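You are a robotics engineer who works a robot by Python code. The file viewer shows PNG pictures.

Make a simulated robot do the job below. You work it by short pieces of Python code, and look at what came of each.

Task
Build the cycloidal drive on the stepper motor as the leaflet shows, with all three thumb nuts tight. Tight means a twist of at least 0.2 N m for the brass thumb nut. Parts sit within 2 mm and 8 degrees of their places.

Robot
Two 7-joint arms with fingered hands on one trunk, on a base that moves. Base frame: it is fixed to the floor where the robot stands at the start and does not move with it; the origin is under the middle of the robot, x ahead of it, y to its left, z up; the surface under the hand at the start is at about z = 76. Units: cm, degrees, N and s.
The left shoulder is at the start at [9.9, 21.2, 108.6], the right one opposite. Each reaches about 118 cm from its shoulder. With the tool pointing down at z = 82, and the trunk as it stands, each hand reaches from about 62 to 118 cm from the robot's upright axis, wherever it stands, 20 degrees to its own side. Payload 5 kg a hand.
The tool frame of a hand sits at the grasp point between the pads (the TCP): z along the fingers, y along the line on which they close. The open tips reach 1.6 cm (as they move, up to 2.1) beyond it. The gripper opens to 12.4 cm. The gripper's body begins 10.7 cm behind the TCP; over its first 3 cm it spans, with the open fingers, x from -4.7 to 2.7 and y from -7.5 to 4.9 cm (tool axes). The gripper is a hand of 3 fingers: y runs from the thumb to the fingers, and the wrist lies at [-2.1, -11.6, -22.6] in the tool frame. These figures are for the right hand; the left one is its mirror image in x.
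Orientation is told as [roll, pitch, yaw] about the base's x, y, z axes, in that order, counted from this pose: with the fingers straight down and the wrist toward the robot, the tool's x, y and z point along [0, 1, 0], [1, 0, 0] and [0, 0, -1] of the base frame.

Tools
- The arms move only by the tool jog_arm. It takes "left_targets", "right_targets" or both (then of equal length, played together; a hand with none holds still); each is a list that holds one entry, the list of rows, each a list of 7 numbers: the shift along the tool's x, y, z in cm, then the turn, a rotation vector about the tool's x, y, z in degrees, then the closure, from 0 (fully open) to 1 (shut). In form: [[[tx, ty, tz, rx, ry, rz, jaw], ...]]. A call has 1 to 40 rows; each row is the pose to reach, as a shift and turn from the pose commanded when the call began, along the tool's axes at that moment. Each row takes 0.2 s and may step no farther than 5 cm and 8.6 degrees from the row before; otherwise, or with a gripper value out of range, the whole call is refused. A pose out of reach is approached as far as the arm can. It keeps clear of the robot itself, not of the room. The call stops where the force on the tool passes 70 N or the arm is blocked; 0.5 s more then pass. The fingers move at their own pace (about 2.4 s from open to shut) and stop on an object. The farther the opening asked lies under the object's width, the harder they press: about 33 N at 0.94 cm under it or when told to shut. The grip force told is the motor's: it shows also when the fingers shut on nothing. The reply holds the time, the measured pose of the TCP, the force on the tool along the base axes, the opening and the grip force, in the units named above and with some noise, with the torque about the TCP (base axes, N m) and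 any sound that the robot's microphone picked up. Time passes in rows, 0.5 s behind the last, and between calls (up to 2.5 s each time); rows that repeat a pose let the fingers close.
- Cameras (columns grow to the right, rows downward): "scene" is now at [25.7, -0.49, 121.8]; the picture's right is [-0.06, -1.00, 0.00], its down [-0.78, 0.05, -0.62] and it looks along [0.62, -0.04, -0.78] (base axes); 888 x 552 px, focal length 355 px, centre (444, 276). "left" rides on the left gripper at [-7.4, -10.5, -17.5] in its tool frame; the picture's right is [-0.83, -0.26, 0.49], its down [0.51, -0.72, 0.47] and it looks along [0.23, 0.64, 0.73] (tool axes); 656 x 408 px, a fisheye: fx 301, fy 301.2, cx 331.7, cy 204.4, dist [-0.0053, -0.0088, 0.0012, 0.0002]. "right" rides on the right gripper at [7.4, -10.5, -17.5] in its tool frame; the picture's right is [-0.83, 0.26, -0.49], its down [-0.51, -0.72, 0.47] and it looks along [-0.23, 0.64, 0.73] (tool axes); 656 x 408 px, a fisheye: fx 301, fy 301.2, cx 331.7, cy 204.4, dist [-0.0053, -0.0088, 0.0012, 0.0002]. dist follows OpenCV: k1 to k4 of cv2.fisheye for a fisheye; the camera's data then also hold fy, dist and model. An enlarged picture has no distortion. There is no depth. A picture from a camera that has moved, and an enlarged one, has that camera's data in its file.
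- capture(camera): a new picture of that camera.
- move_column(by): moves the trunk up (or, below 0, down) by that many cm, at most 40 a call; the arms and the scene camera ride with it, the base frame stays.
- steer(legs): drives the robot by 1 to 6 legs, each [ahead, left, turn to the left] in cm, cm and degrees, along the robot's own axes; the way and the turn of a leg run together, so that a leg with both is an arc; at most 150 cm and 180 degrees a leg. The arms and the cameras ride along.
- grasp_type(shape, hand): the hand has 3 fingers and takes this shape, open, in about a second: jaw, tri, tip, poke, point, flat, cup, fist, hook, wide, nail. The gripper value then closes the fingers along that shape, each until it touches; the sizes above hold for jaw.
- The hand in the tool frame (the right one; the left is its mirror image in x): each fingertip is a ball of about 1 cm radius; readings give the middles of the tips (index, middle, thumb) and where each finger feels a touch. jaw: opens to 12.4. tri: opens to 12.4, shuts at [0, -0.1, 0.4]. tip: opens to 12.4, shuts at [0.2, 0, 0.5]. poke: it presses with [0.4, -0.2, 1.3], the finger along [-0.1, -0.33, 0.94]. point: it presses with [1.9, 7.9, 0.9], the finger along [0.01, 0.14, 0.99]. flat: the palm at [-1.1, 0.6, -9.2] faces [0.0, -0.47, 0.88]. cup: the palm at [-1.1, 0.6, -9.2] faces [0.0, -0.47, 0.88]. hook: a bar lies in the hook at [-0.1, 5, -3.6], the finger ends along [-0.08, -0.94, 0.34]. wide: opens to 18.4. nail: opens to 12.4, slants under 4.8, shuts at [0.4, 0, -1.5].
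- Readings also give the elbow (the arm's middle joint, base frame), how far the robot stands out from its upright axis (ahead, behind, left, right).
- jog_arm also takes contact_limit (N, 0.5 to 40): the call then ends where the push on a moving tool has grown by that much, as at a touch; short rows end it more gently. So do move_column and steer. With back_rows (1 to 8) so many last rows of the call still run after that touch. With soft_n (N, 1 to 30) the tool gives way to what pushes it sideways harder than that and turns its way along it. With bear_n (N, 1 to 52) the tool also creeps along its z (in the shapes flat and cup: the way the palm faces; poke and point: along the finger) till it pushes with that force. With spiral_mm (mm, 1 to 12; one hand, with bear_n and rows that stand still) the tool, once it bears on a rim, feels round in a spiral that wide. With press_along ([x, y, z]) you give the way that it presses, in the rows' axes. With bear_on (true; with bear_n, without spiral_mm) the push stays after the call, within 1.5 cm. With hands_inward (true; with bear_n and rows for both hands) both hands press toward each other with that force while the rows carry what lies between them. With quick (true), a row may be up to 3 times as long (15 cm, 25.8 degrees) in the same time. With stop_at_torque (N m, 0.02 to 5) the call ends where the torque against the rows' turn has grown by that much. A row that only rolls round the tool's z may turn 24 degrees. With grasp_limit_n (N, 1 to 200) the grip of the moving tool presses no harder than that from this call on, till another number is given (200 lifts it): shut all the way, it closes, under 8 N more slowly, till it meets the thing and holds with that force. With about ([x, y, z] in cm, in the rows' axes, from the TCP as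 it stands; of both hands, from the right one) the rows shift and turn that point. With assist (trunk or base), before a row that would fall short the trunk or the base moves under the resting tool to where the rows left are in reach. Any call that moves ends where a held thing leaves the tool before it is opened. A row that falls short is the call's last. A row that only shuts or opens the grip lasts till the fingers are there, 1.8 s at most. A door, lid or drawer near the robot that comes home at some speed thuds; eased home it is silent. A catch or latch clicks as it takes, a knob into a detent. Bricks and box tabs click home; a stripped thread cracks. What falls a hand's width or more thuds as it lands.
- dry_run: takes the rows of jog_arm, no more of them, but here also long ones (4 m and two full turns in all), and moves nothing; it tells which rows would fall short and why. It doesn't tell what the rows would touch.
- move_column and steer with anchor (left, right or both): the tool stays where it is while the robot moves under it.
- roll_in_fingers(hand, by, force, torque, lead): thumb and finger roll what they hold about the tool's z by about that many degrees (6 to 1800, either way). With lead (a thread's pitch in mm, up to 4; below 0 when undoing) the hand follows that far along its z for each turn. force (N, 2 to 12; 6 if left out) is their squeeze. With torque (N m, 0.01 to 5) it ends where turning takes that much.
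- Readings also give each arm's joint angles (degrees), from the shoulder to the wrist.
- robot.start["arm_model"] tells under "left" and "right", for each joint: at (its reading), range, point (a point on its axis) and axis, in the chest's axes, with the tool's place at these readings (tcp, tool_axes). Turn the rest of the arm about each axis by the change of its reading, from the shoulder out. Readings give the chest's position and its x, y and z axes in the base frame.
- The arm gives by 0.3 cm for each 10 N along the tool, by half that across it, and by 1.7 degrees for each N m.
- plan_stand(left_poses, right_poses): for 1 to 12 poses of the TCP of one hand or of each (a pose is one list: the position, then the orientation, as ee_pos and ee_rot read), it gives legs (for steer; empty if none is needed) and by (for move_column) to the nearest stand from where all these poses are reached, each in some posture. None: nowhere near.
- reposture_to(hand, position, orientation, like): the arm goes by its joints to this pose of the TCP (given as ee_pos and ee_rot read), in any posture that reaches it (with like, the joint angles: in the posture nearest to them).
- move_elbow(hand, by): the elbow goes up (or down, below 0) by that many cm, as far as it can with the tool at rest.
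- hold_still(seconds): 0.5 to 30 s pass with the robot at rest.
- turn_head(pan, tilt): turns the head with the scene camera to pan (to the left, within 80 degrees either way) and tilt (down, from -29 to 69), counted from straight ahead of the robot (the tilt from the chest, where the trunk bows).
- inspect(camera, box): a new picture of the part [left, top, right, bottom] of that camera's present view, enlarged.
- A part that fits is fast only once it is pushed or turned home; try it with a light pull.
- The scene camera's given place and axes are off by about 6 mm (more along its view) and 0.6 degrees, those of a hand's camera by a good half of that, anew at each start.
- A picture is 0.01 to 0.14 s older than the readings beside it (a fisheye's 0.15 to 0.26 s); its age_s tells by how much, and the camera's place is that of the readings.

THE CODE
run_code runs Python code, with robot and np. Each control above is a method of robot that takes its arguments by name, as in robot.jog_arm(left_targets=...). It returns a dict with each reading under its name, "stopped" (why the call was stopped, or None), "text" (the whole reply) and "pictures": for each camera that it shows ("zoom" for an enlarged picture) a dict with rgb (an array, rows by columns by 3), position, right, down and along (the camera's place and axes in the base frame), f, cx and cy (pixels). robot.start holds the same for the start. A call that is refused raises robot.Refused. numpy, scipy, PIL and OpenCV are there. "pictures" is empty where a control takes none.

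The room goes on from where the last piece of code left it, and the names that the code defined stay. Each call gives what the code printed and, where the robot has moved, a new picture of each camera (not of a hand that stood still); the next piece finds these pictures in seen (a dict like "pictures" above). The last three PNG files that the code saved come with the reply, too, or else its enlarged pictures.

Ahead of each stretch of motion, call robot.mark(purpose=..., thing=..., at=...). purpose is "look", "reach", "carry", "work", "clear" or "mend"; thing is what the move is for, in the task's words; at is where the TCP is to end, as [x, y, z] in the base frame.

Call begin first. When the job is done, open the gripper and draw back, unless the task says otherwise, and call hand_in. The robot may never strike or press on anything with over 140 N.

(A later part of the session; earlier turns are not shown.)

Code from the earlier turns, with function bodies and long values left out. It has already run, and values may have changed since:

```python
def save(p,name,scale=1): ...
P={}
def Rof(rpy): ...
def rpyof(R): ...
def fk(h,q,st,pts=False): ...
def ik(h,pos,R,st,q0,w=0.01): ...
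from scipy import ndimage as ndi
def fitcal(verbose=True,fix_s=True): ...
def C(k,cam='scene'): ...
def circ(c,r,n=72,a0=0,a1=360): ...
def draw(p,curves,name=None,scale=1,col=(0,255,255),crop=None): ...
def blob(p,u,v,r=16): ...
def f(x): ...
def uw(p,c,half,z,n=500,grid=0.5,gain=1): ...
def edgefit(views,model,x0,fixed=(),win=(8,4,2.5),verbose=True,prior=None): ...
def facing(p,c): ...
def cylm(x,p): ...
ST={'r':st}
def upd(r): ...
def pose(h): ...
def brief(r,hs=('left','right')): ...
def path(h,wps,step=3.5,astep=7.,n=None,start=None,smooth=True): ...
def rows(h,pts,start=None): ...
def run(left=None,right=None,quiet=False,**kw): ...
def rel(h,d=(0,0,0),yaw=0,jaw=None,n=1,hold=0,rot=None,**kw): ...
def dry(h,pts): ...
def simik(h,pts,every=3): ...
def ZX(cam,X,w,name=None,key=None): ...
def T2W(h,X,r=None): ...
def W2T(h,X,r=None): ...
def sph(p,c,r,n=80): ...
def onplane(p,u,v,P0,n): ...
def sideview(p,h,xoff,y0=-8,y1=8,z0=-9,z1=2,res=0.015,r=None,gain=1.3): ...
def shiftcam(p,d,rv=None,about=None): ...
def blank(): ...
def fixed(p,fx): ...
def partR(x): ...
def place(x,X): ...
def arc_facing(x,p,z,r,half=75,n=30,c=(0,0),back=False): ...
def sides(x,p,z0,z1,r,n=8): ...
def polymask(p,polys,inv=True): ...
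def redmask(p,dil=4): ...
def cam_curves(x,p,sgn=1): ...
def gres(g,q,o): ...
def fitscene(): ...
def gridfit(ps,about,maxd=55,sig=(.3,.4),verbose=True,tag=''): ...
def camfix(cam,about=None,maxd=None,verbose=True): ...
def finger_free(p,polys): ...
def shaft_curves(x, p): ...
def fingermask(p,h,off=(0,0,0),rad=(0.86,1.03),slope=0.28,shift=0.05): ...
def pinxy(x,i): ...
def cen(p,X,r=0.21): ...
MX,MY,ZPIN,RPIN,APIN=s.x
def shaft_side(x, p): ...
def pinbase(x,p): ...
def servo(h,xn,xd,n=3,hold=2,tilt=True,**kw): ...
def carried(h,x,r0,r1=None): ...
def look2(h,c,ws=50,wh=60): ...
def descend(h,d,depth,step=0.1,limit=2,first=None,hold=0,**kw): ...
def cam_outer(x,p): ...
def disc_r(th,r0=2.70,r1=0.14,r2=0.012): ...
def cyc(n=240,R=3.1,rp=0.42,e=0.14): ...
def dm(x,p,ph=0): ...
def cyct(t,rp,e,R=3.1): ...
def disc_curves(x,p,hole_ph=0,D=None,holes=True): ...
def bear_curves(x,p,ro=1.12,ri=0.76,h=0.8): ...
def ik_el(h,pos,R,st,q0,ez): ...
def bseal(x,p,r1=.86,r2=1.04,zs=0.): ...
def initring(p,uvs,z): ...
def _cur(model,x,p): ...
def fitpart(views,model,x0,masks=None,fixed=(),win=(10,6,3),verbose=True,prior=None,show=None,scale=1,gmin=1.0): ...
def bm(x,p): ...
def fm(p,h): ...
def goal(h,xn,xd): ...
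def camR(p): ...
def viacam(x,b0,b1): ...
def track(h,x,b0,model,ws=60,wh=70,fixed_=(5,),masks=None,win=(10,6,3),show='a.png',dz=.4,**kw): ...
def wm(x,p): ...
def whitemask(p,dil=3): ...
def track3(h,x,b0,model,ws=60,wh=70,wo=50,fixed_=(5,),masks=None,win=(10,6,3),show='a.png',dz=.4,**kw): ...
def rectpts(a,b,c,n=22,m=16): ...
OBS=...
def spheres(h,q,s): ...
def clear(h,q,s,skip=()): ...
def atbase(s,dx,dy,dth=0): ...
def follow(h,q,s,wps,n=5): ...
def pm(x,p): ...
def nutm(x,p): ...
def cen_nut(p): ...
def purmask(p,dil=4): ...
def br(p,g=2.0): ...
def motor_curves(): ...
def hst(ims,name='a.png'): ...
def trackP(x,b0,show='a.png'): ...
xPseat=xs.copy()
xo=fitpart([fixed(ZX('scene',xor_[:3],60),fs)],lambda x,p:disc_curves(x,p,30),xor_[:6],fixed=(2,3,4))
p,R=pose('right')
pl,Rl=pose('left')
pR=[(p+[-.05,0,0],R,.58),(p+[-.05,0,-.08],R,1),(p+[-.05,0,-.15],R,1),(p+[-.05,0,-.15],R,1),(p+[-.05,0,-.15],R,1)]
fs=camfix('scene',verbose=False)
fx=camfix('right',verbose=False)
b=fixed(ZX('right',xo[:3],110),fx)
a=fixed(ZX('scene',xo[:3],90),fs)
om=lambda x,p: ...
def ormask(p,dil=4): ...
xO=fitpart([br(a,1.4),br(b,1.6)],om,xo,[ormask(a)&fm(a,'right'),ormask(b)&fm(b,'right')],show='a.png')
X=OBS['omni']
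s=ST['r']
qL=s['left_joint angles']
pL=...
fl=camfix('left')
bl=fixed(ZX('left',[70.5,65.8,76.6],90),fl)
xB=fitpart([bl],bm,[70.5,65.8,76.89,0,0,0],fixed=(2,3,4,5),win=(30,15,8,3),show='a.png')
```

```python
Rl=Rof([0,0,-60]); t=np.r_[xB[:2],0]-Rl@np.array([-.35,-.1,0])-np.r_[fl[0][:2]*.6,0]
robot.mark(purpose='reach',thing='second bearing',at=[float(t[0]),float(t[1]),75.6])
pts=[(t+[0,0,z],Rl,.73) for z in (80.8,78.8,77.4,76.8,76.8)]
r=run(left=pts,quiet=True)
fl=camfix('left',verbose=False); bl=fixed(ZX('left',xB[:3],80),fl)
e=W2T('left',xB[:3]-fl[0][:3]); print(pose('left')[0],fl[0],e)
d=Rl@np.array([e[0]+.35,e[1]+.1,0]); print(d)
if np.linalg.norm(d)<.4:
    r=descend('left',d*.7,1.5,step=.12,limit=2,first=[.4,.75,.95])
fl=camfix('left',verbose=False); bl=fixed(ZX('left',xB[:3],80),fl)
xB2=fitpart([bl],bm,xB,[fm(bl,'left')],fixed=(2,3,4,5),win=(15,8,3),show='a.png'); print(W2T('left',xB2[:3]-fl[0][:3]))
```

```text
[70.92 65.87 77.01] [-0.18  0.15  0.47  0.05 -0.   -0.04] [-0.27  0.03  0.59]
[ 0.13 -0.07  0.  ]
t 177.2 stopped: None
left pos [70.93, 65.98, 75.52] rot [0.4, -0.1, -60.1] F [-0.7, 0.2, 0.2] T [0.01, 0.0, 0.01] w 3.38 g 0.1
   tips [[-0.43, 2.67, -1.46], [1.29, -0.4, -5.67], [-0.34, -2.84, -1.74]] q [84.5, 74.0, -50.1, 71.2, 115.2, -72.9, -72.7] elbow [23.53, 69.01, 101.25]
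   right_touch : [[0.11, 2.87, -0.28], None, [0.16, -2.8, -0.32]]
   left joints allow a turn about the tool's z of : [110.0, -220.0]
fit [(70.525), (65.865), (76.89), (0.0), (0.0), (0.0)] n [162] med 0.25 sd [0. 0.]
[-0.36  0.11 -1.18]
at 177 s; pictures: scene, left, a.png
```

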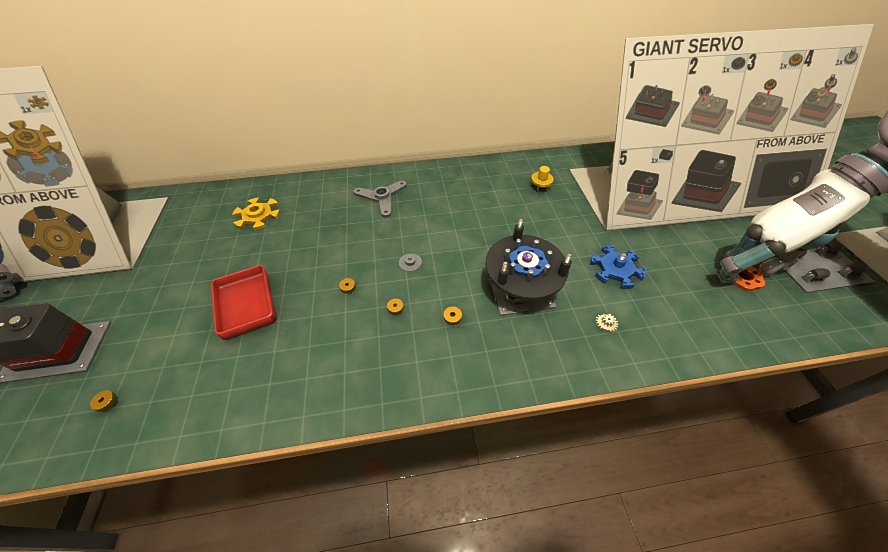

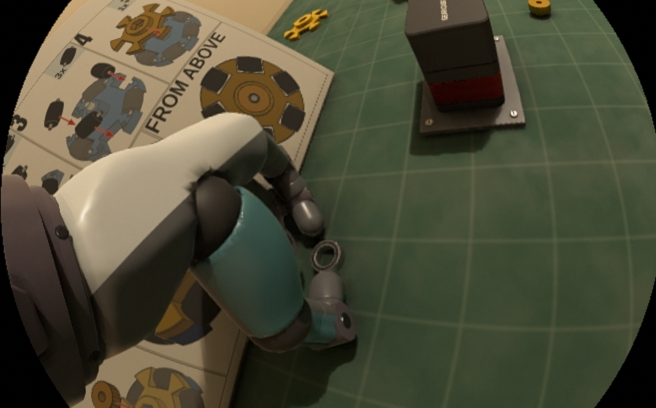

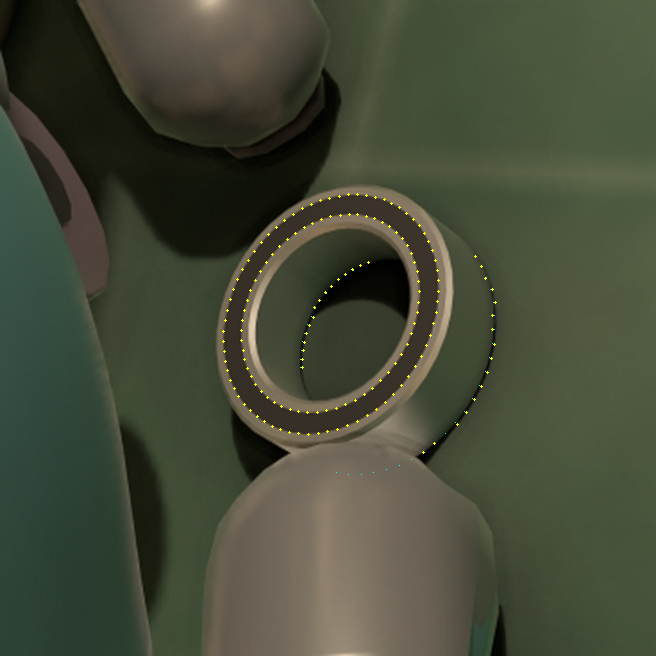

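```python
p,R=pose('left'); p=p+R@np.array([0,.15,0])
robot.mark(purpose='reach',thing='second bearing',at=list(map(float,p)))
r=run(left=[(p,R,.76),(p,R,1),(p,R,1),(p,R,1),(p,R,1)],grasp_limit_n=6)
p,R=pose('left')
robot.mark(purpose='carry',thing='second bearing',at=list(map(float,p+[0,0,3])))
r=run(left=[(p+[0,0,z],R,1) for z in (.5,1.3,2.2,3,3,3)])
fl=camfix('left',verbose=False); c=T2W('left',[-.36,-.1,-1.1]); bl=fixed(ZX('left',c+[0,0,-.4],70),fl)
xB3=fitpart([bl],bm,np.r_[c+fl[0][:3],0,0,0],[fm(bl,'left')],fixed=(5,),win=(25,15,8,3),show='a.png'); print(W2T('left',xB3[:3]-fl[0][:3]))
```

```text
t 179.4 stopped: None
left pos [71.0, 65.74, 75.83] rot [0.4, -0.1, -60.1] F [0.1, 1.4, 3.4] T [-0.03, 0.03, 0.02] w 1.56 g 4.8
   tips [[-0.47, 1.51, -1.56], [1.27, -0.36, -6.68], [-0.32, -2.19, -1.64]] q [84.6, 74.0, -50.0, 71.5, 115.1, -72.9, -72.4] elbow [23.53, 69.01, 101.25]
   left_mean force : [-0.59, 0.53, 2.79]
   left_touch : [[-0.54, 0.83, -0.96], None, [-0.39, -1.55, -0.89]]
   right_mean force : [0.74, 0.17, 1.13]
   right_touch : [[0.09, 2.9, -0.26], None, [0.12, -2.8, -0.36]]
   left joints allow a turn about the tool's z of : [110.0, -220.0]
t 180.8 stopped: None
left pos [70.95, 65.84, 78.75] rot [0.4, -0.1, -60.1] F [-0.7, 0.3, -0.7] T [0.02, 0.0, -0.02] w 1.27 g 6.2
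   tips [[-0.58, 1.57, -1.41], [1.32, -0.25, -6.9], [-0.21, -2.09, -1.57]] q [87.5, 75.1, -51.0, 72.5, 115.3, -74.5, -70.7] elbow [23.15, 68.83, 102.16]
   left_mean force : [0.12, -0.11, -0.21]
   left_touch : [[-0.45, 0.81, -0.64], None, [-0.52, -1.4, -0.61]]
   right_mean force : [0.52, -0.1, 0.87]
   right_touch : [[0.13, 2.96, -0.31], None, [0.1, -2.87, -0.22]]
   left joints allow a turn about the tool's z of : [110.0, -220.0]
fit [(70.412), (65.844), (79.659), (-0.184), (1.316), (0.0)] n [111] med 0.13 sd [0.02 0.01 0.03 0.22 0.16]
[-0.36  0.01 -0.79]
at 181 s; pictures: scene, left, a.png
```

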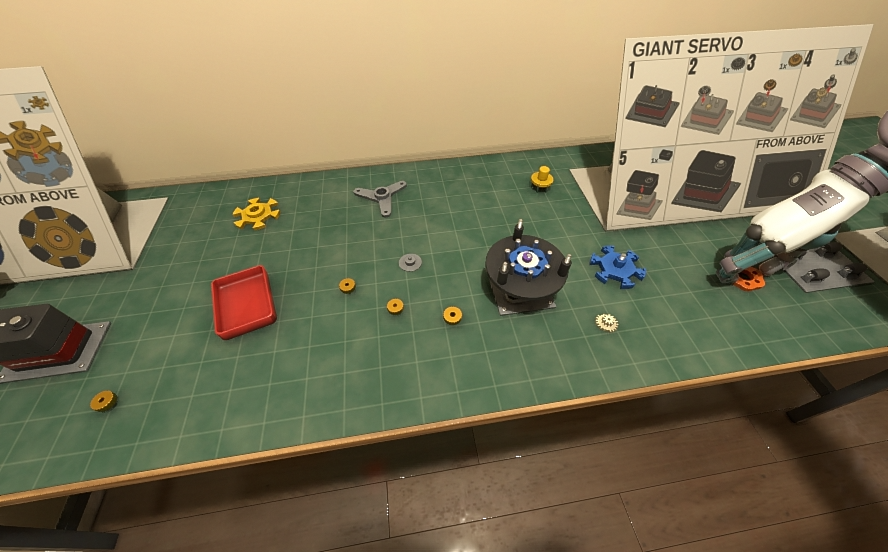

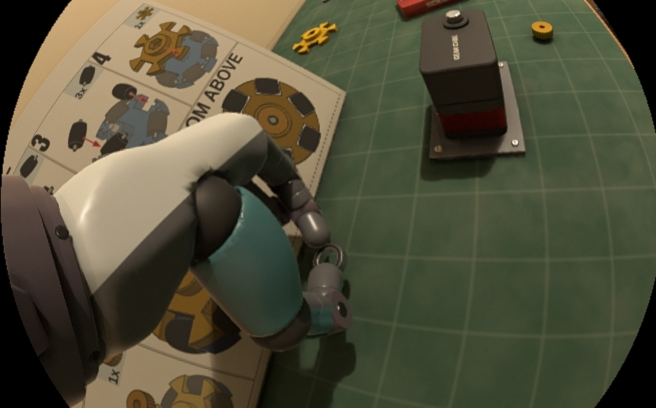

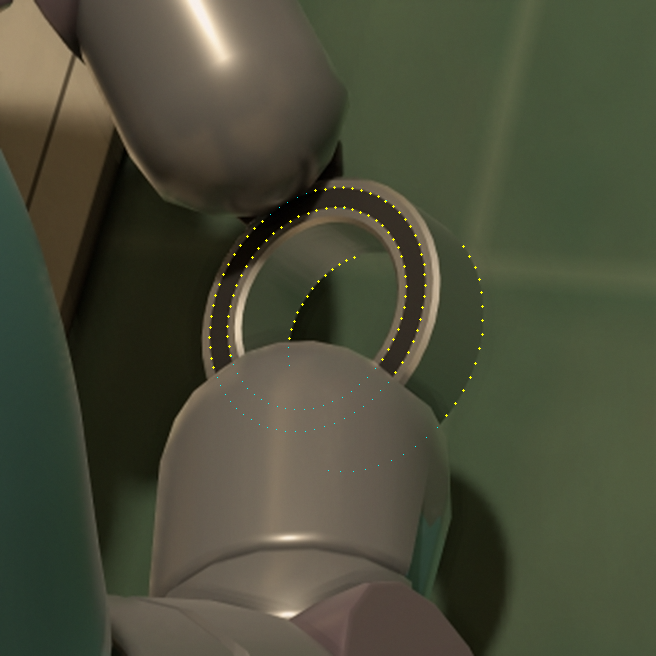

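```python
bB=bl; xB3[5]=0
cB=np.r_[xPseat[:2],0]
xd=np.r_[cB+[0,0,86.1],0,0,-30]
p2,R2=goal('left',xB3,xd); print(p2,rpyof(R2))
pL=path('left',[((69.8,63.5,86),[0,0,-60]),((66,50,93),[0,0,-65]),((60,15,94),[0,0,-80]),(p2+[.5,7,6],R2),(p2+[0,1,2],R2),(p2,R2)],step=4)
q=simik('left',pL); print(len(pL),clear('left',q,ST['r']))
r_=dry('left',pL); blank()
```

```text
[ 56.71 -18.21  85.2 ] [  1.63  -0.6  -90.11]
0 [70.66 65.25 80.56] [ 88.  76. -51.  74. 115. -75. -69.] 0.0 elbow [ 22.86  69.3  103.11]
3 [68.4  58.51 88.59] [ 92.  79. -49.  87. 115. -77. -58.] 0.0 elbow [ 20.85  70.13 105.63]
6 [65.71 48.33 93.05] [ 95.  80. -48. 101. 114. -77. -47.] 0.0 elbow [ 20.84  70.19 106.29]
9 [63.76 36.94 93.37] [ 96.  75. -49. 111. 110. -75. -37.] 0.0 elbow [ 24.28  69.09 104.73]
12 [61.81 25.54 93.7 ] [100.  67. -51. 119. 105. -75. -27.] 0.0 elbow [ 30.45  66.33 102.54]
15 [59.91 14.13 93.91] [103.  55. -54. 123.  99. -76. -16.] 0.0 elbow [ 38.31  61.14 100.63]
18 [58.69  2.69 92.69] [106.  42. -59. 123.  91. -75.  -9.] 0.0 elbow [45.84 53.41 98.9 ]
21 [57.47 -8.75 91.47] [107.  29. -64. 119.  85. -74.  -5.] 0.0 elbow [51.75 43.78 97.95]
24 [ 56.71 -17.61  86.41] [106.  19. -70. 113.  77. -71.  -2.] 0.0 elbow [53.84 36.17 95.35]
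25 [ 56.71 -18.21  85.2 ] [105.  19. -71. 113.  76. -71.  -2.] 0.0 elbow [53.75 35.73 94.71]
26 (4.9, 'hand-motor')
every row is in reach
left fingertips at the last pose, as now bent (base frame): [[56.5, -19.8, 86.9], [58.3, -17.9, 92.5], [56.8, -16.2, 87.0]]
at 181 s; pictures: scene, z.png
```

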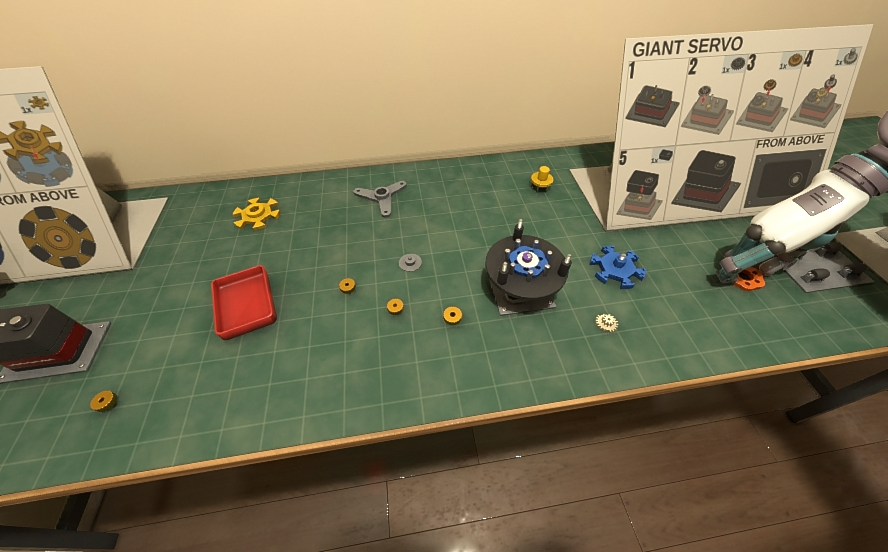

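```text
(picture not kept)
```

```python
q=ST['r']['left_joint angles']; cl=[]
for p_,R_,j_ in pL:
    q,e=ik('left',p_,R_,ST['r'],q); cl.append(clear('left',q,ST['r']))
print(min(cl))
assert min(cl)[0]>3
robot.mark(purpose='carry',thing='second bearing',at=list(map(float,p2)))
r=run(left=pL+[pL[-1]]*2)
xB,a,b=track('left',xB3,bB,bm,ws=55,wh=70,win=(14,8,4,3))
print('err',xB[:3]-cB-[0,0,85.08],'bottom',place(xB,[0,0,-.8])-cB-[0,0,84.28])
```

```text
(4.9, 'hand-motor')
t 186.4 stopped: None
left pos [57.04, -18.2, 85.43] rot [1.7, -0.7, -90.0] F [-0.4, 0.6, 0.1] T [0.01, 0.01, 0.0] w 1.32 g 6.1
   tips [[-0.47, 1.41, -1.44], [1.35, -0.31, -7.11], [-0.28, -2.07, -1.79]] q [104.5, 18.8, -70.3, 112.5, 75.5, -70.9, -2.4] elbow [53.99, 35.61, 94.42]
   left_mean force : [0.02, -0.09, 0.01]
   left_touch : [[-0.48, 0.89, -0.52], None, [-0.53, -1.43, -0.74]]
   right_mean force : [0.32, -0.59, 1.92]
   right_touch : [[0.1, 3.04, -0.2], None, [0.13, -2.82, -0.34]]
   left joints allow a turn about the tool's z of : [180.0, -160.0]
fit [(56.608), (-17.936), (86.276), (1.341), (1.101), (-29.975)] n [104, 101] med 0.71 sd [0.01 0.01 0.01 0.21 0.15]
err [ 0.38 -0.    1.2 ] bottom [0.36 0.02 1.2 ]
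at 186 s; pictures: scene, left, a.png
```

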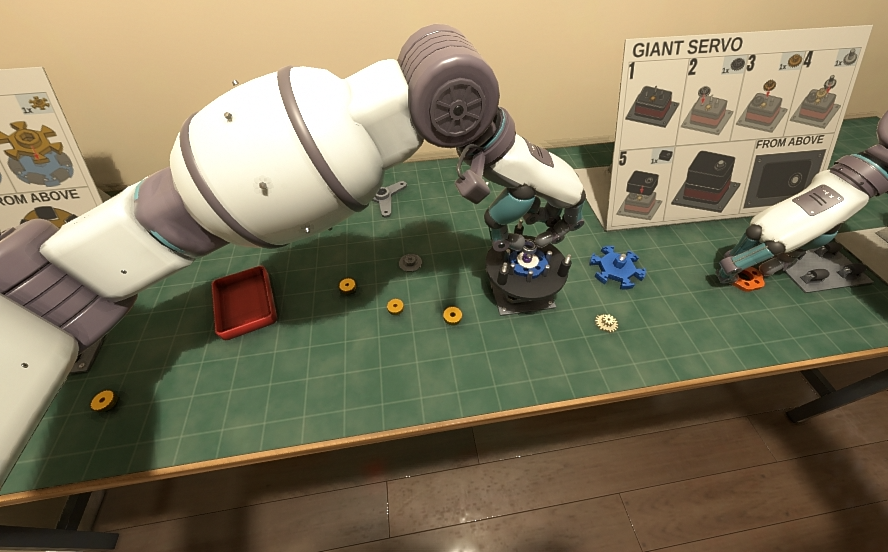

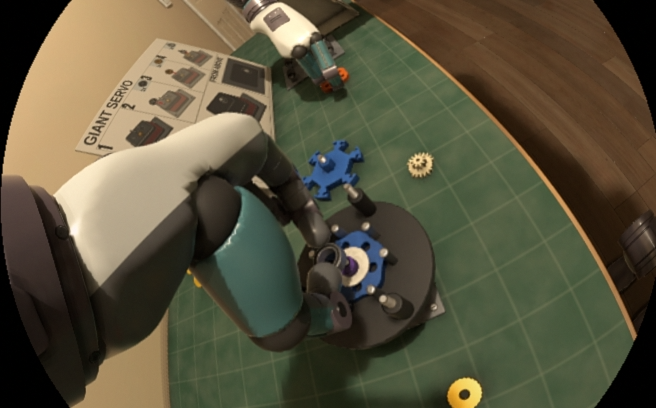

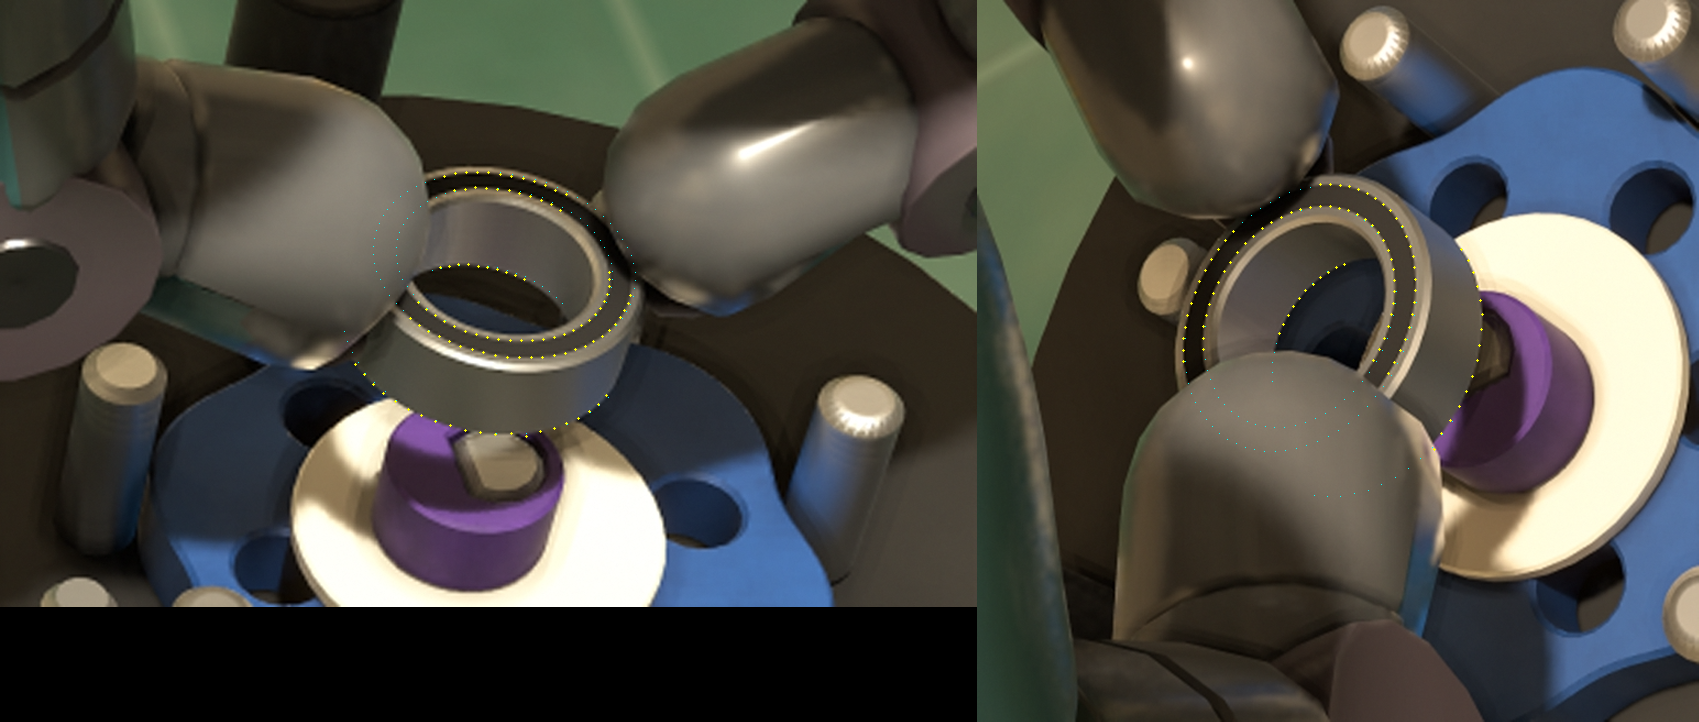

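```python
xd=np.r_[cB+[0,0,85.08+.2],0,0,xB[5]]
robot.mark(purpose='carry',thing='second bearing',at=list(map(float,goal('left',xB,xd)[0])))
r=servo('left',xB,xd,n=3,hold=2)
xB,a,b=track('left',xB,b,bm,ws=55,wh=70,win=(10,6,3))
print('bottom',place(xB,[0,0,-.8])-cB-[0,0,84.28])
```

```text
t 187.5 stopped: None
left pos [56.71, -18.12, 84.46] rot [2.8, -2.2, -90.0] F [0.3, 0.4, -0.6] T [0.01, 0.02, -0.01] w 1.32 g 6.1
   tips [[-0.47, 1.41, -1.44], [1.35, -0.31, -7.11], [-0.28, -2.07, -1.79]] q [103.0, 19.6, -70.6, 113.9, 73.3, -69.1, -2.6] elbow [53.0, 36.38, 93.62]
   left_mean force : [-0.07, -0.2, -0.26]
   left_touch : [[-0.41, 0.94, -0.62], None, [-0.5, -1.46, -0.73]]
   right_mean force : [0.74, 0.18, 1.82]
   right_touch : [[0.02, 2.93, -0.18], None, [-0.03, -2.77, -0.38]]
   left joints allow a turn about the tool's z of : [180.0, -150.0]
fit [(56.19), (-17.788), (85.326), (1.235), (-0.097), (-29.956)] n [123, 102] med 0.32 sd [0.   0.   0.01 0.14 0.12]
bottom [-0.04  0.16  0.25]
at 188 s; pictures: scene, left, a.png
```

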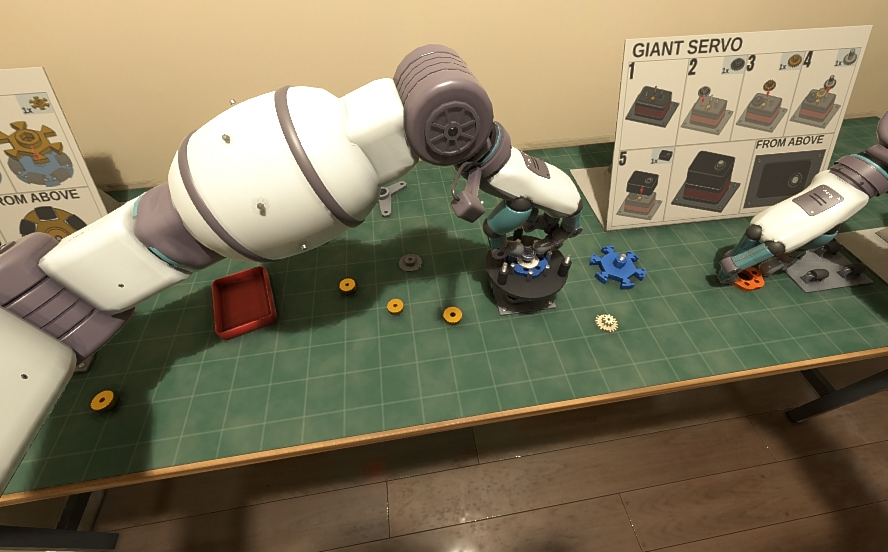

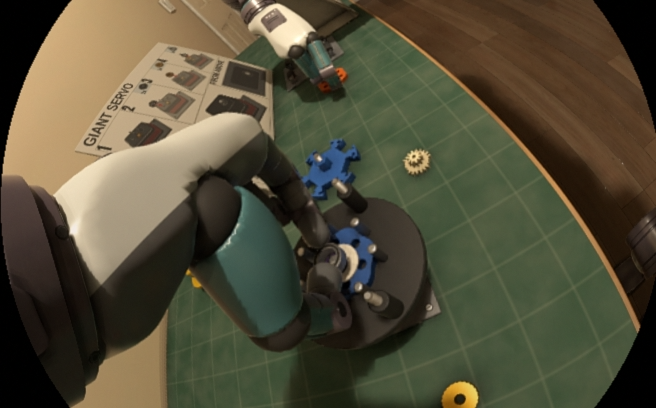

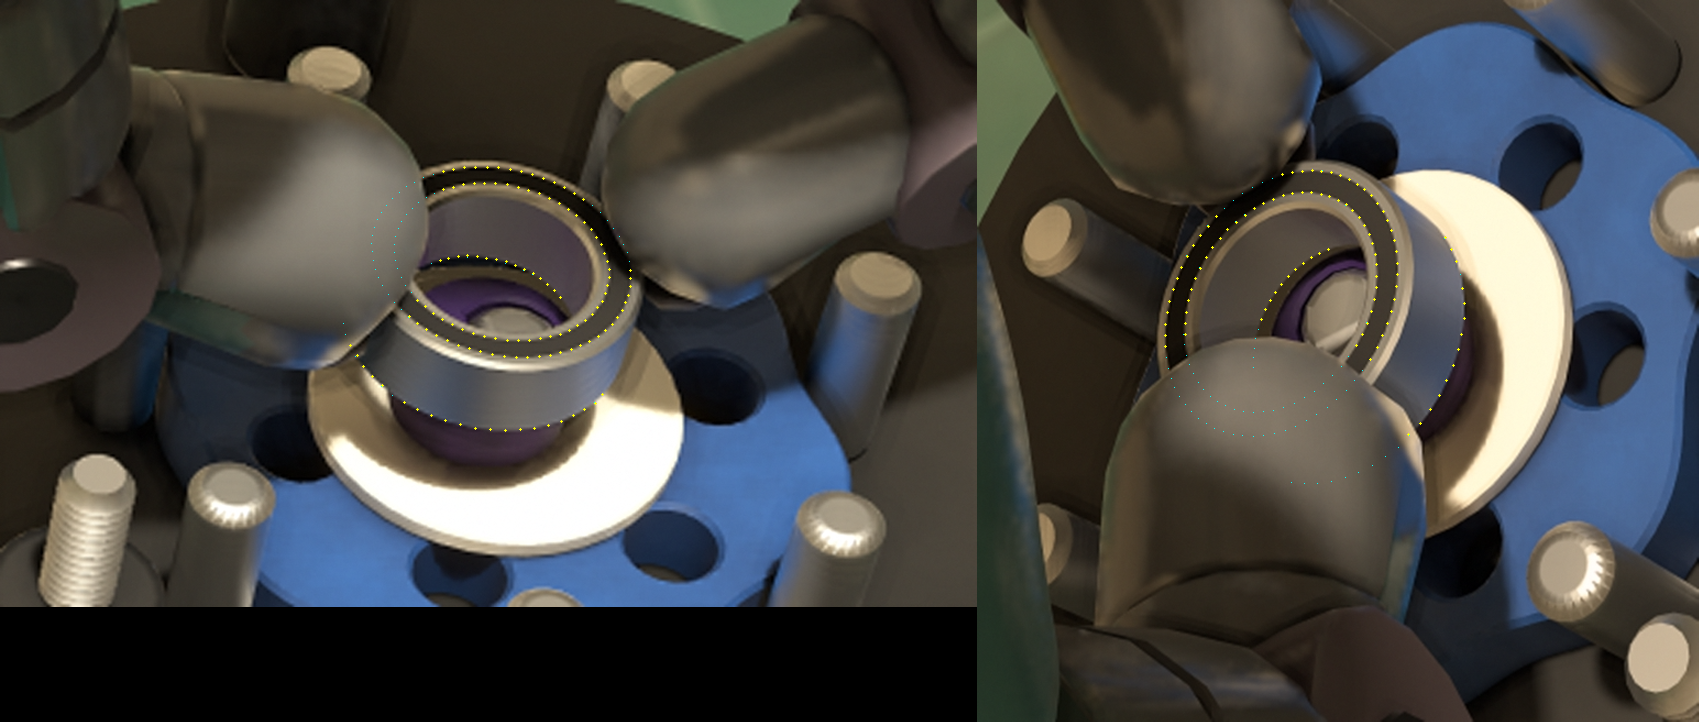

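```python
xd=np.r_[cB+[0,0,85.08+.12],0.3,0,xB[5]]
r=servo('left',xB,xd,n=1,hold=2)
xB,a,b=track('left',xB,b,bm,ws=55,wh=70,win=(10,6,3))
print('bottom',place(xB,[0,0,-.8])-cB-[0,0,84.28])
```

```text
t 188.3 stopped: None
left pos [56.89, -18.5, 84.34] rot [2.7, -3.1, -90.0] F [-0.3, -0.3, -0.1] T [-0.01, 0.01, 0.0] w 1.32 g 6.0
   tips [[-0.47, 1.41, -1.44], [1.35, -0.31, -7.11], [-0.28, -2.07, -1.79]] q [102.6, 19.6, -70.4, 113.7, 73.2, -68.5, -2.8] elbow [53.05, 36.27, 93.24]
   left_mean force : [-0.27, 0.03, 0.14]
   left_touch : [[-0.44, 0.91, -0.5], None, [-0.52, -1.55, -0.65]]
   right_mean force : [0.37, -0.29, 1.82]
   right_touch : [[0.0, 2.89, -0.15], None, [-0.02, -2.75, -0.43]]
   left joints allow a turn about the tool's z of : [180.0, -150.0]
fit [(56.272), (-18.125), (85.223), (0.032), (0.237), (-29.982)] n [130, 105] med 0.5 sd [0.   0.   0.01 0.17 0.12]
bottom [ 0.04 -0.19  0.14]
at 188 s; pictures: scene, a.png
```

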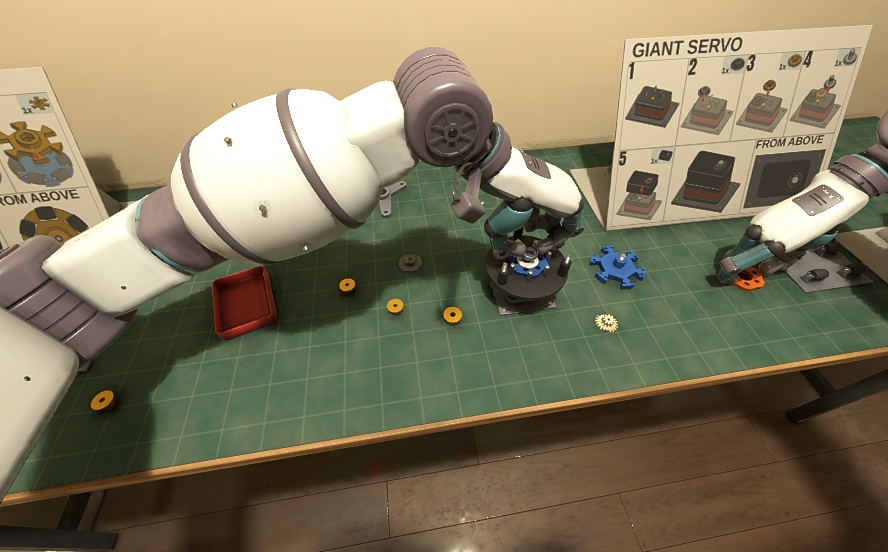

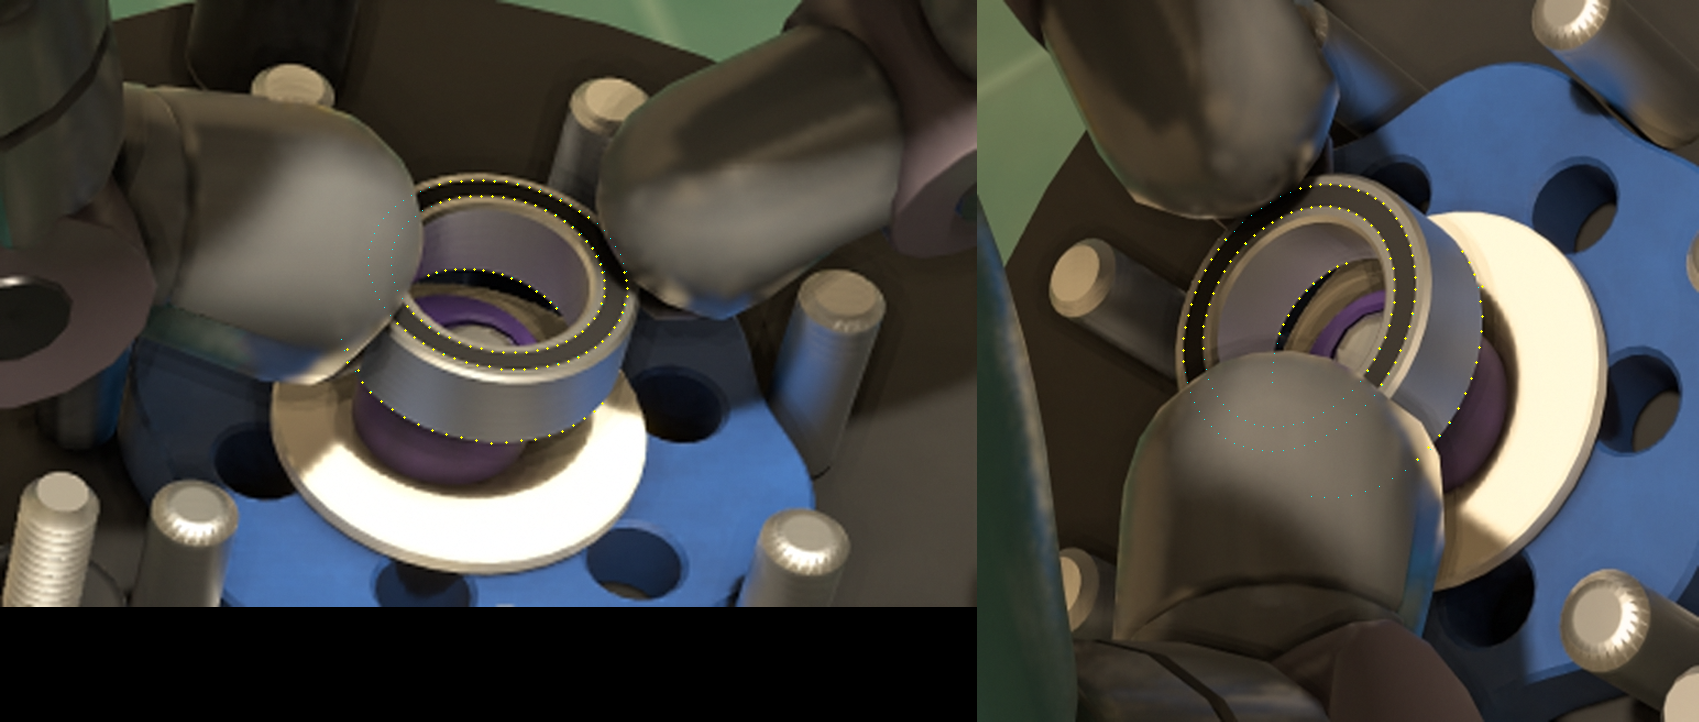

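```python
r=rel('left',[-.035,.165,-.04],n=1,hold=2)
xB,a,b=track('left',xB,b,bm,ws=55,wh=70,win=(10,6,3))
print('bottom',place(xB,[0,0,-.8])-cB-[0,0,84.28])
```

```text
t 189.0 stopped: None
left pos [56.87, -18.24, 84.2] rot [2.7, -3.1, -90.0] F [1.0, 0.6, 0.5] T [0.02, 0.0, 0.02] w 1.32 g 6.2
   tips [[-0.47, 1.41, -1.44], [1.35, -0.31, -7.11], [-0.28, -2.07, -1.79]] q [102.5, 19.9, -70.4, 113.9, 73.3, -68.4, -3.0] elbow [52.79, 36.65, 93.17]
   left_mean force : [0.03, 0.38, 0.24]
   left_touch : [[-0.39, 0.91, -0.57], None, [-0.55, -1.37, -0.69]]
   right_mean force : [0.44, 0.33, 2.24]
   right_touch : [[0.01, 2.85, -0.12], None, [0.01, -2.81, -0.49]]
   left joints allow a turn about the tool's z of : [180.0, -150.0]
fit [(56.289), (-17.852), (85.109), (0.389), (0.131), (-29.959)] n [122, 103] med 0.2 sd [0.   0.   0.01 0.15 0.12]
bottom [0.06 0.09 0.03]
at 189 s; pictures: scene, a.png
```

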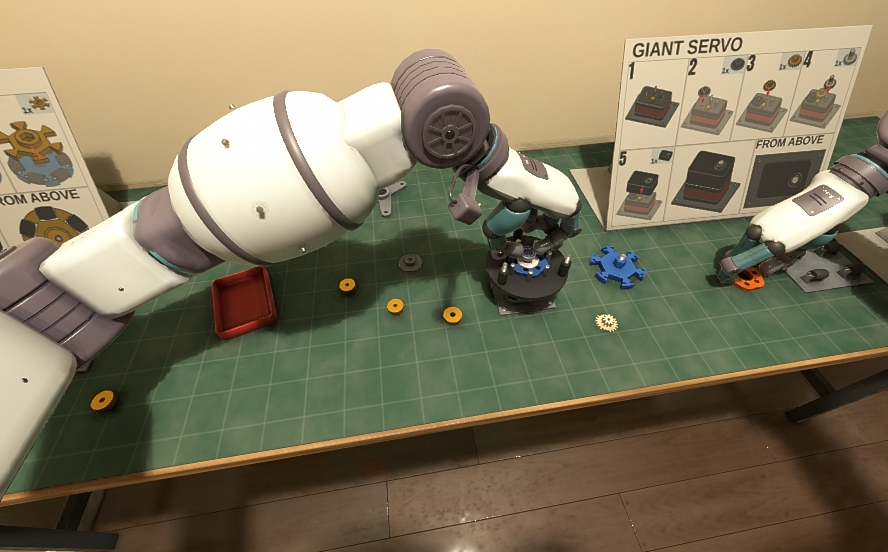

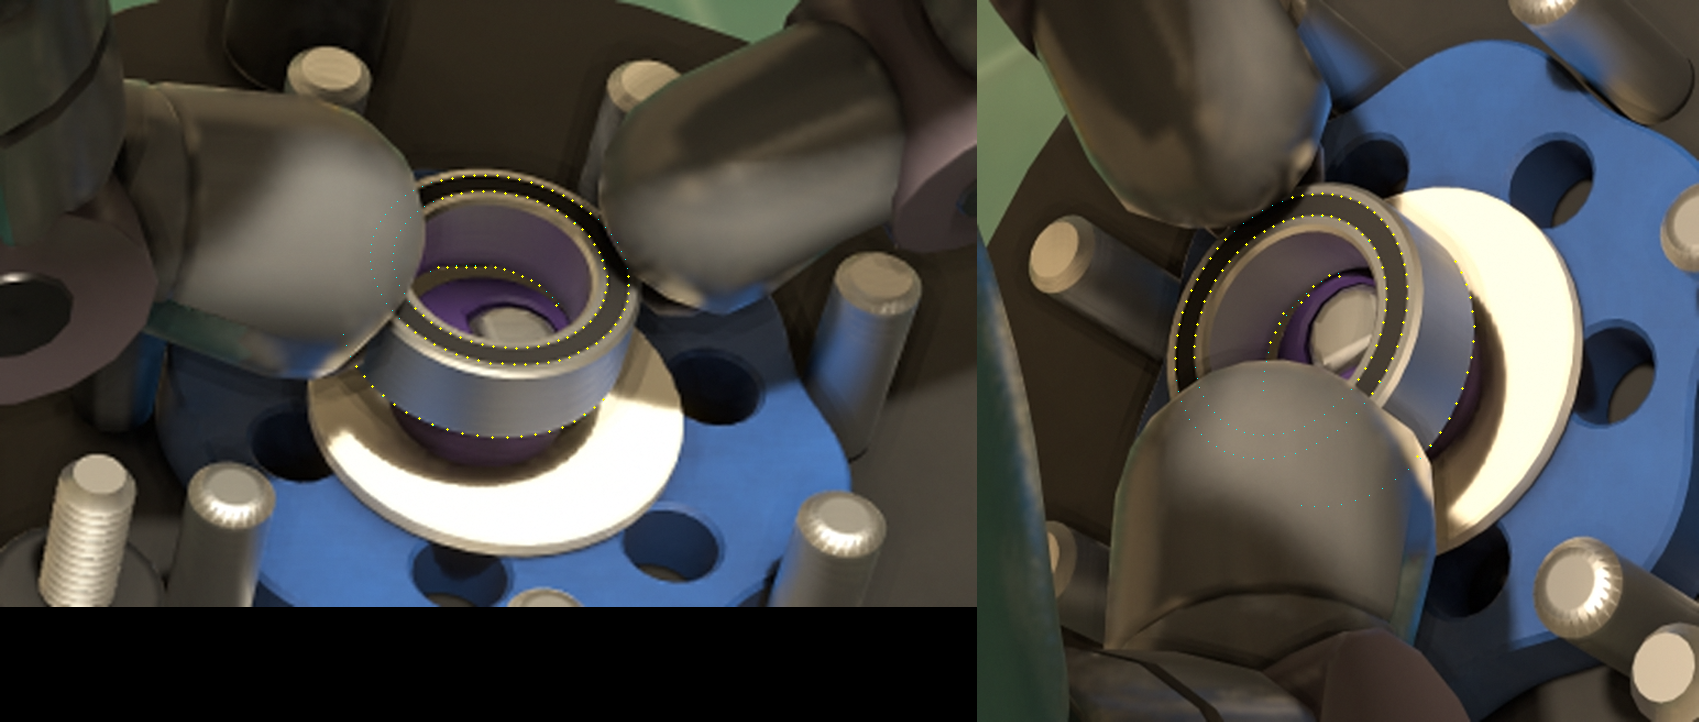

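```python
robot.mark(purpose='carry',thing='second bearing',at=list(map(float,pose('left')[0]-[0,0,.6])))
r=descend('left',[-.04,-.055],.6,step=.1,limit=2,first=[0.0,.06],hold=1)
xB,a,b=track('left',xB,b,bm,ws=55,wh=70,win=(10,6,3))
print('bottom',place(xB,[0,0,-.8])-cB-[0,0,84.28])
```

```text
t 191.0 stopped: None
left pos [56.74, -18.41, 83.73] rot [2.7, -3.1, -90.0] F [0.1, 0.5, 0.2] T [0.04, 0.0, -0.01] w 1.33 g 6.0
   tips [[-0.47, 1.41, -1.44], [1.35, -0.31, -7.11], [-0.28, -2.07, -1.79]] q [102.1, 19.8, -70.7, 113.8, 72.8, -68.2, -3.0] elbow [52.66, 36.31, 92.99]
   left_touch : [[-0.46, 0.92, -0.67], None, [-0.46, -1.37, -0.65]]
   right_touch : [[0.1, 2.94, -0.29], None, [0.15, -2.76, -0.44]]
   left joints allow a turn about the tool's z of : [180.0, -150.0]
fit [(56.214), (-18.013), (84.695), (0.486), (0.061), (-29.983)] n [117, 99] med 0.73 sd [0.   0.01 0.01 0.24 0.16]
bottom [-0.02 -0.07 -0.38]
at 191 s; pictures: scene, left, a.png
```

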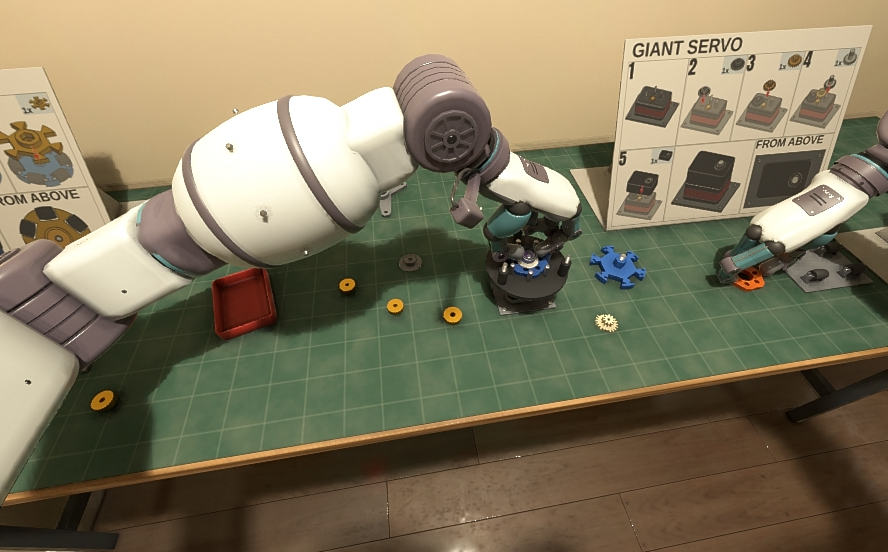

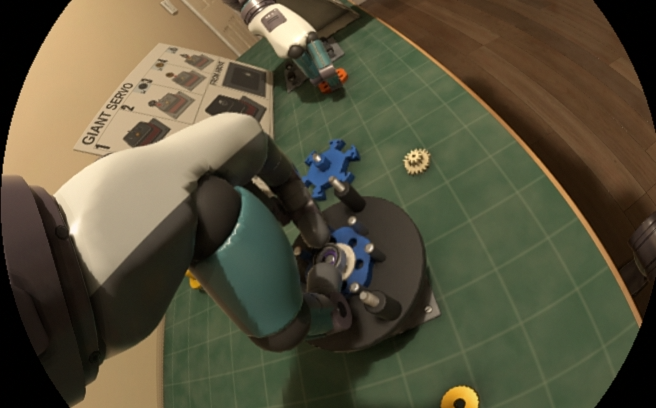

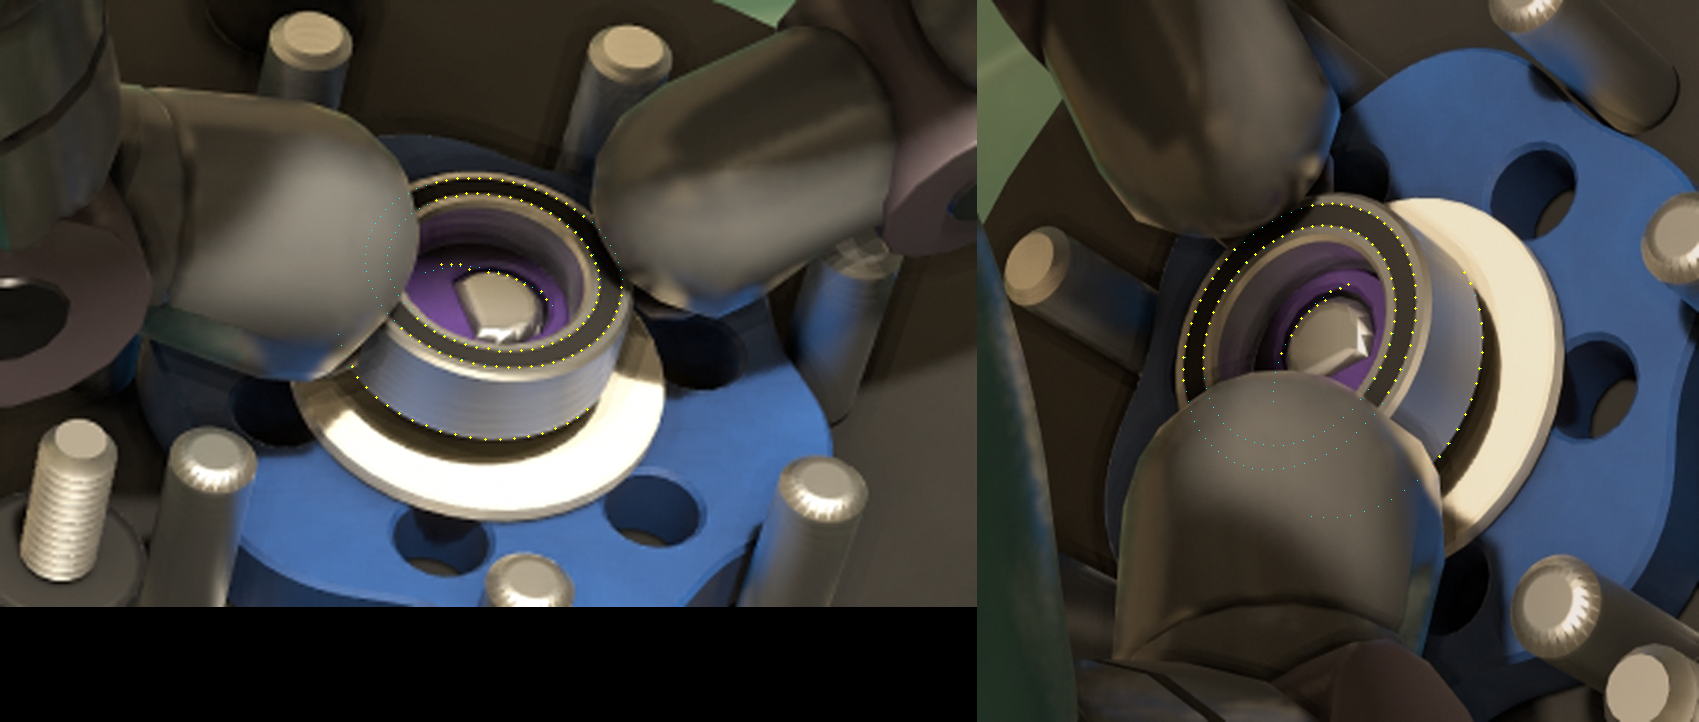

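```python
p,R=pose('left')
robot.mark(purpose='clear',thing='second bearing',at=list(map(float,p+[0,1,5])))
pts=[(p+[0,0,.03],R,.84),(p+[0,0,.08],R,.81),(p+[0,0,.12],R,.81),(p+[0,0,.6],R,.80),(p+[0,0,1.8],R,.78),(p+[.2,.2,3.6],R,.76),(p+[.5,.6,5],R,.75),(p+[.5,.6,5],R,.75)]
r=run(left=pts)
fs=camfix('scene',verbose=False); fl=camfix('left',verbose=False)
a=fixed(ZX('scene',[MX,MY,84],50),fs); b=fixed(ZX('left',[MX,MY,84],60),fl)
bm2=lambda x,p: bm(x,p)[:2]+bm(x,p)[3:]
xBs=fitpart([a,b],bm2,np.r_[cB+[0,0,84.28],0,0,0],fixed=(5,),show='a.png')
hst([P['hub1'],P['hubR']],'b.png'); save(P['spider1'],'c.png')
```

```text
t 193.5 stopped: None
left pos [57.12, -17.78, 88.74] rot [2.7, -3.1, -90.0] F [-0.1, -1.0, -0.2] T [0.01, 0.06, 0.02] w 3.03 g 0.0
   tips [[-0.37, 2.54, -1.56], [1.29, -0.5, -5.66], [-0.21, -2.6, -1.59]] q [105.8, 19.7, -68.0, 113.9, 77.0, -70.7, -2.2] elbow [53.9, 36.57, 95.96]
   right_touch : [[0.13, 2.89, -0.25], None, [0.13, -2.77, -0.4]]
   left joints allow a turn about the tool's z of : [180.0, -160.0]
fit [(56.202), (-17.977), (84.289), (0.071), (0.066), (0.0)] n [154, 153] med 0.29 sd [0.   0.   0.   0.13 0.12]
at 194 s; pictures: scene, left, a.png, b.png, c.png
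```

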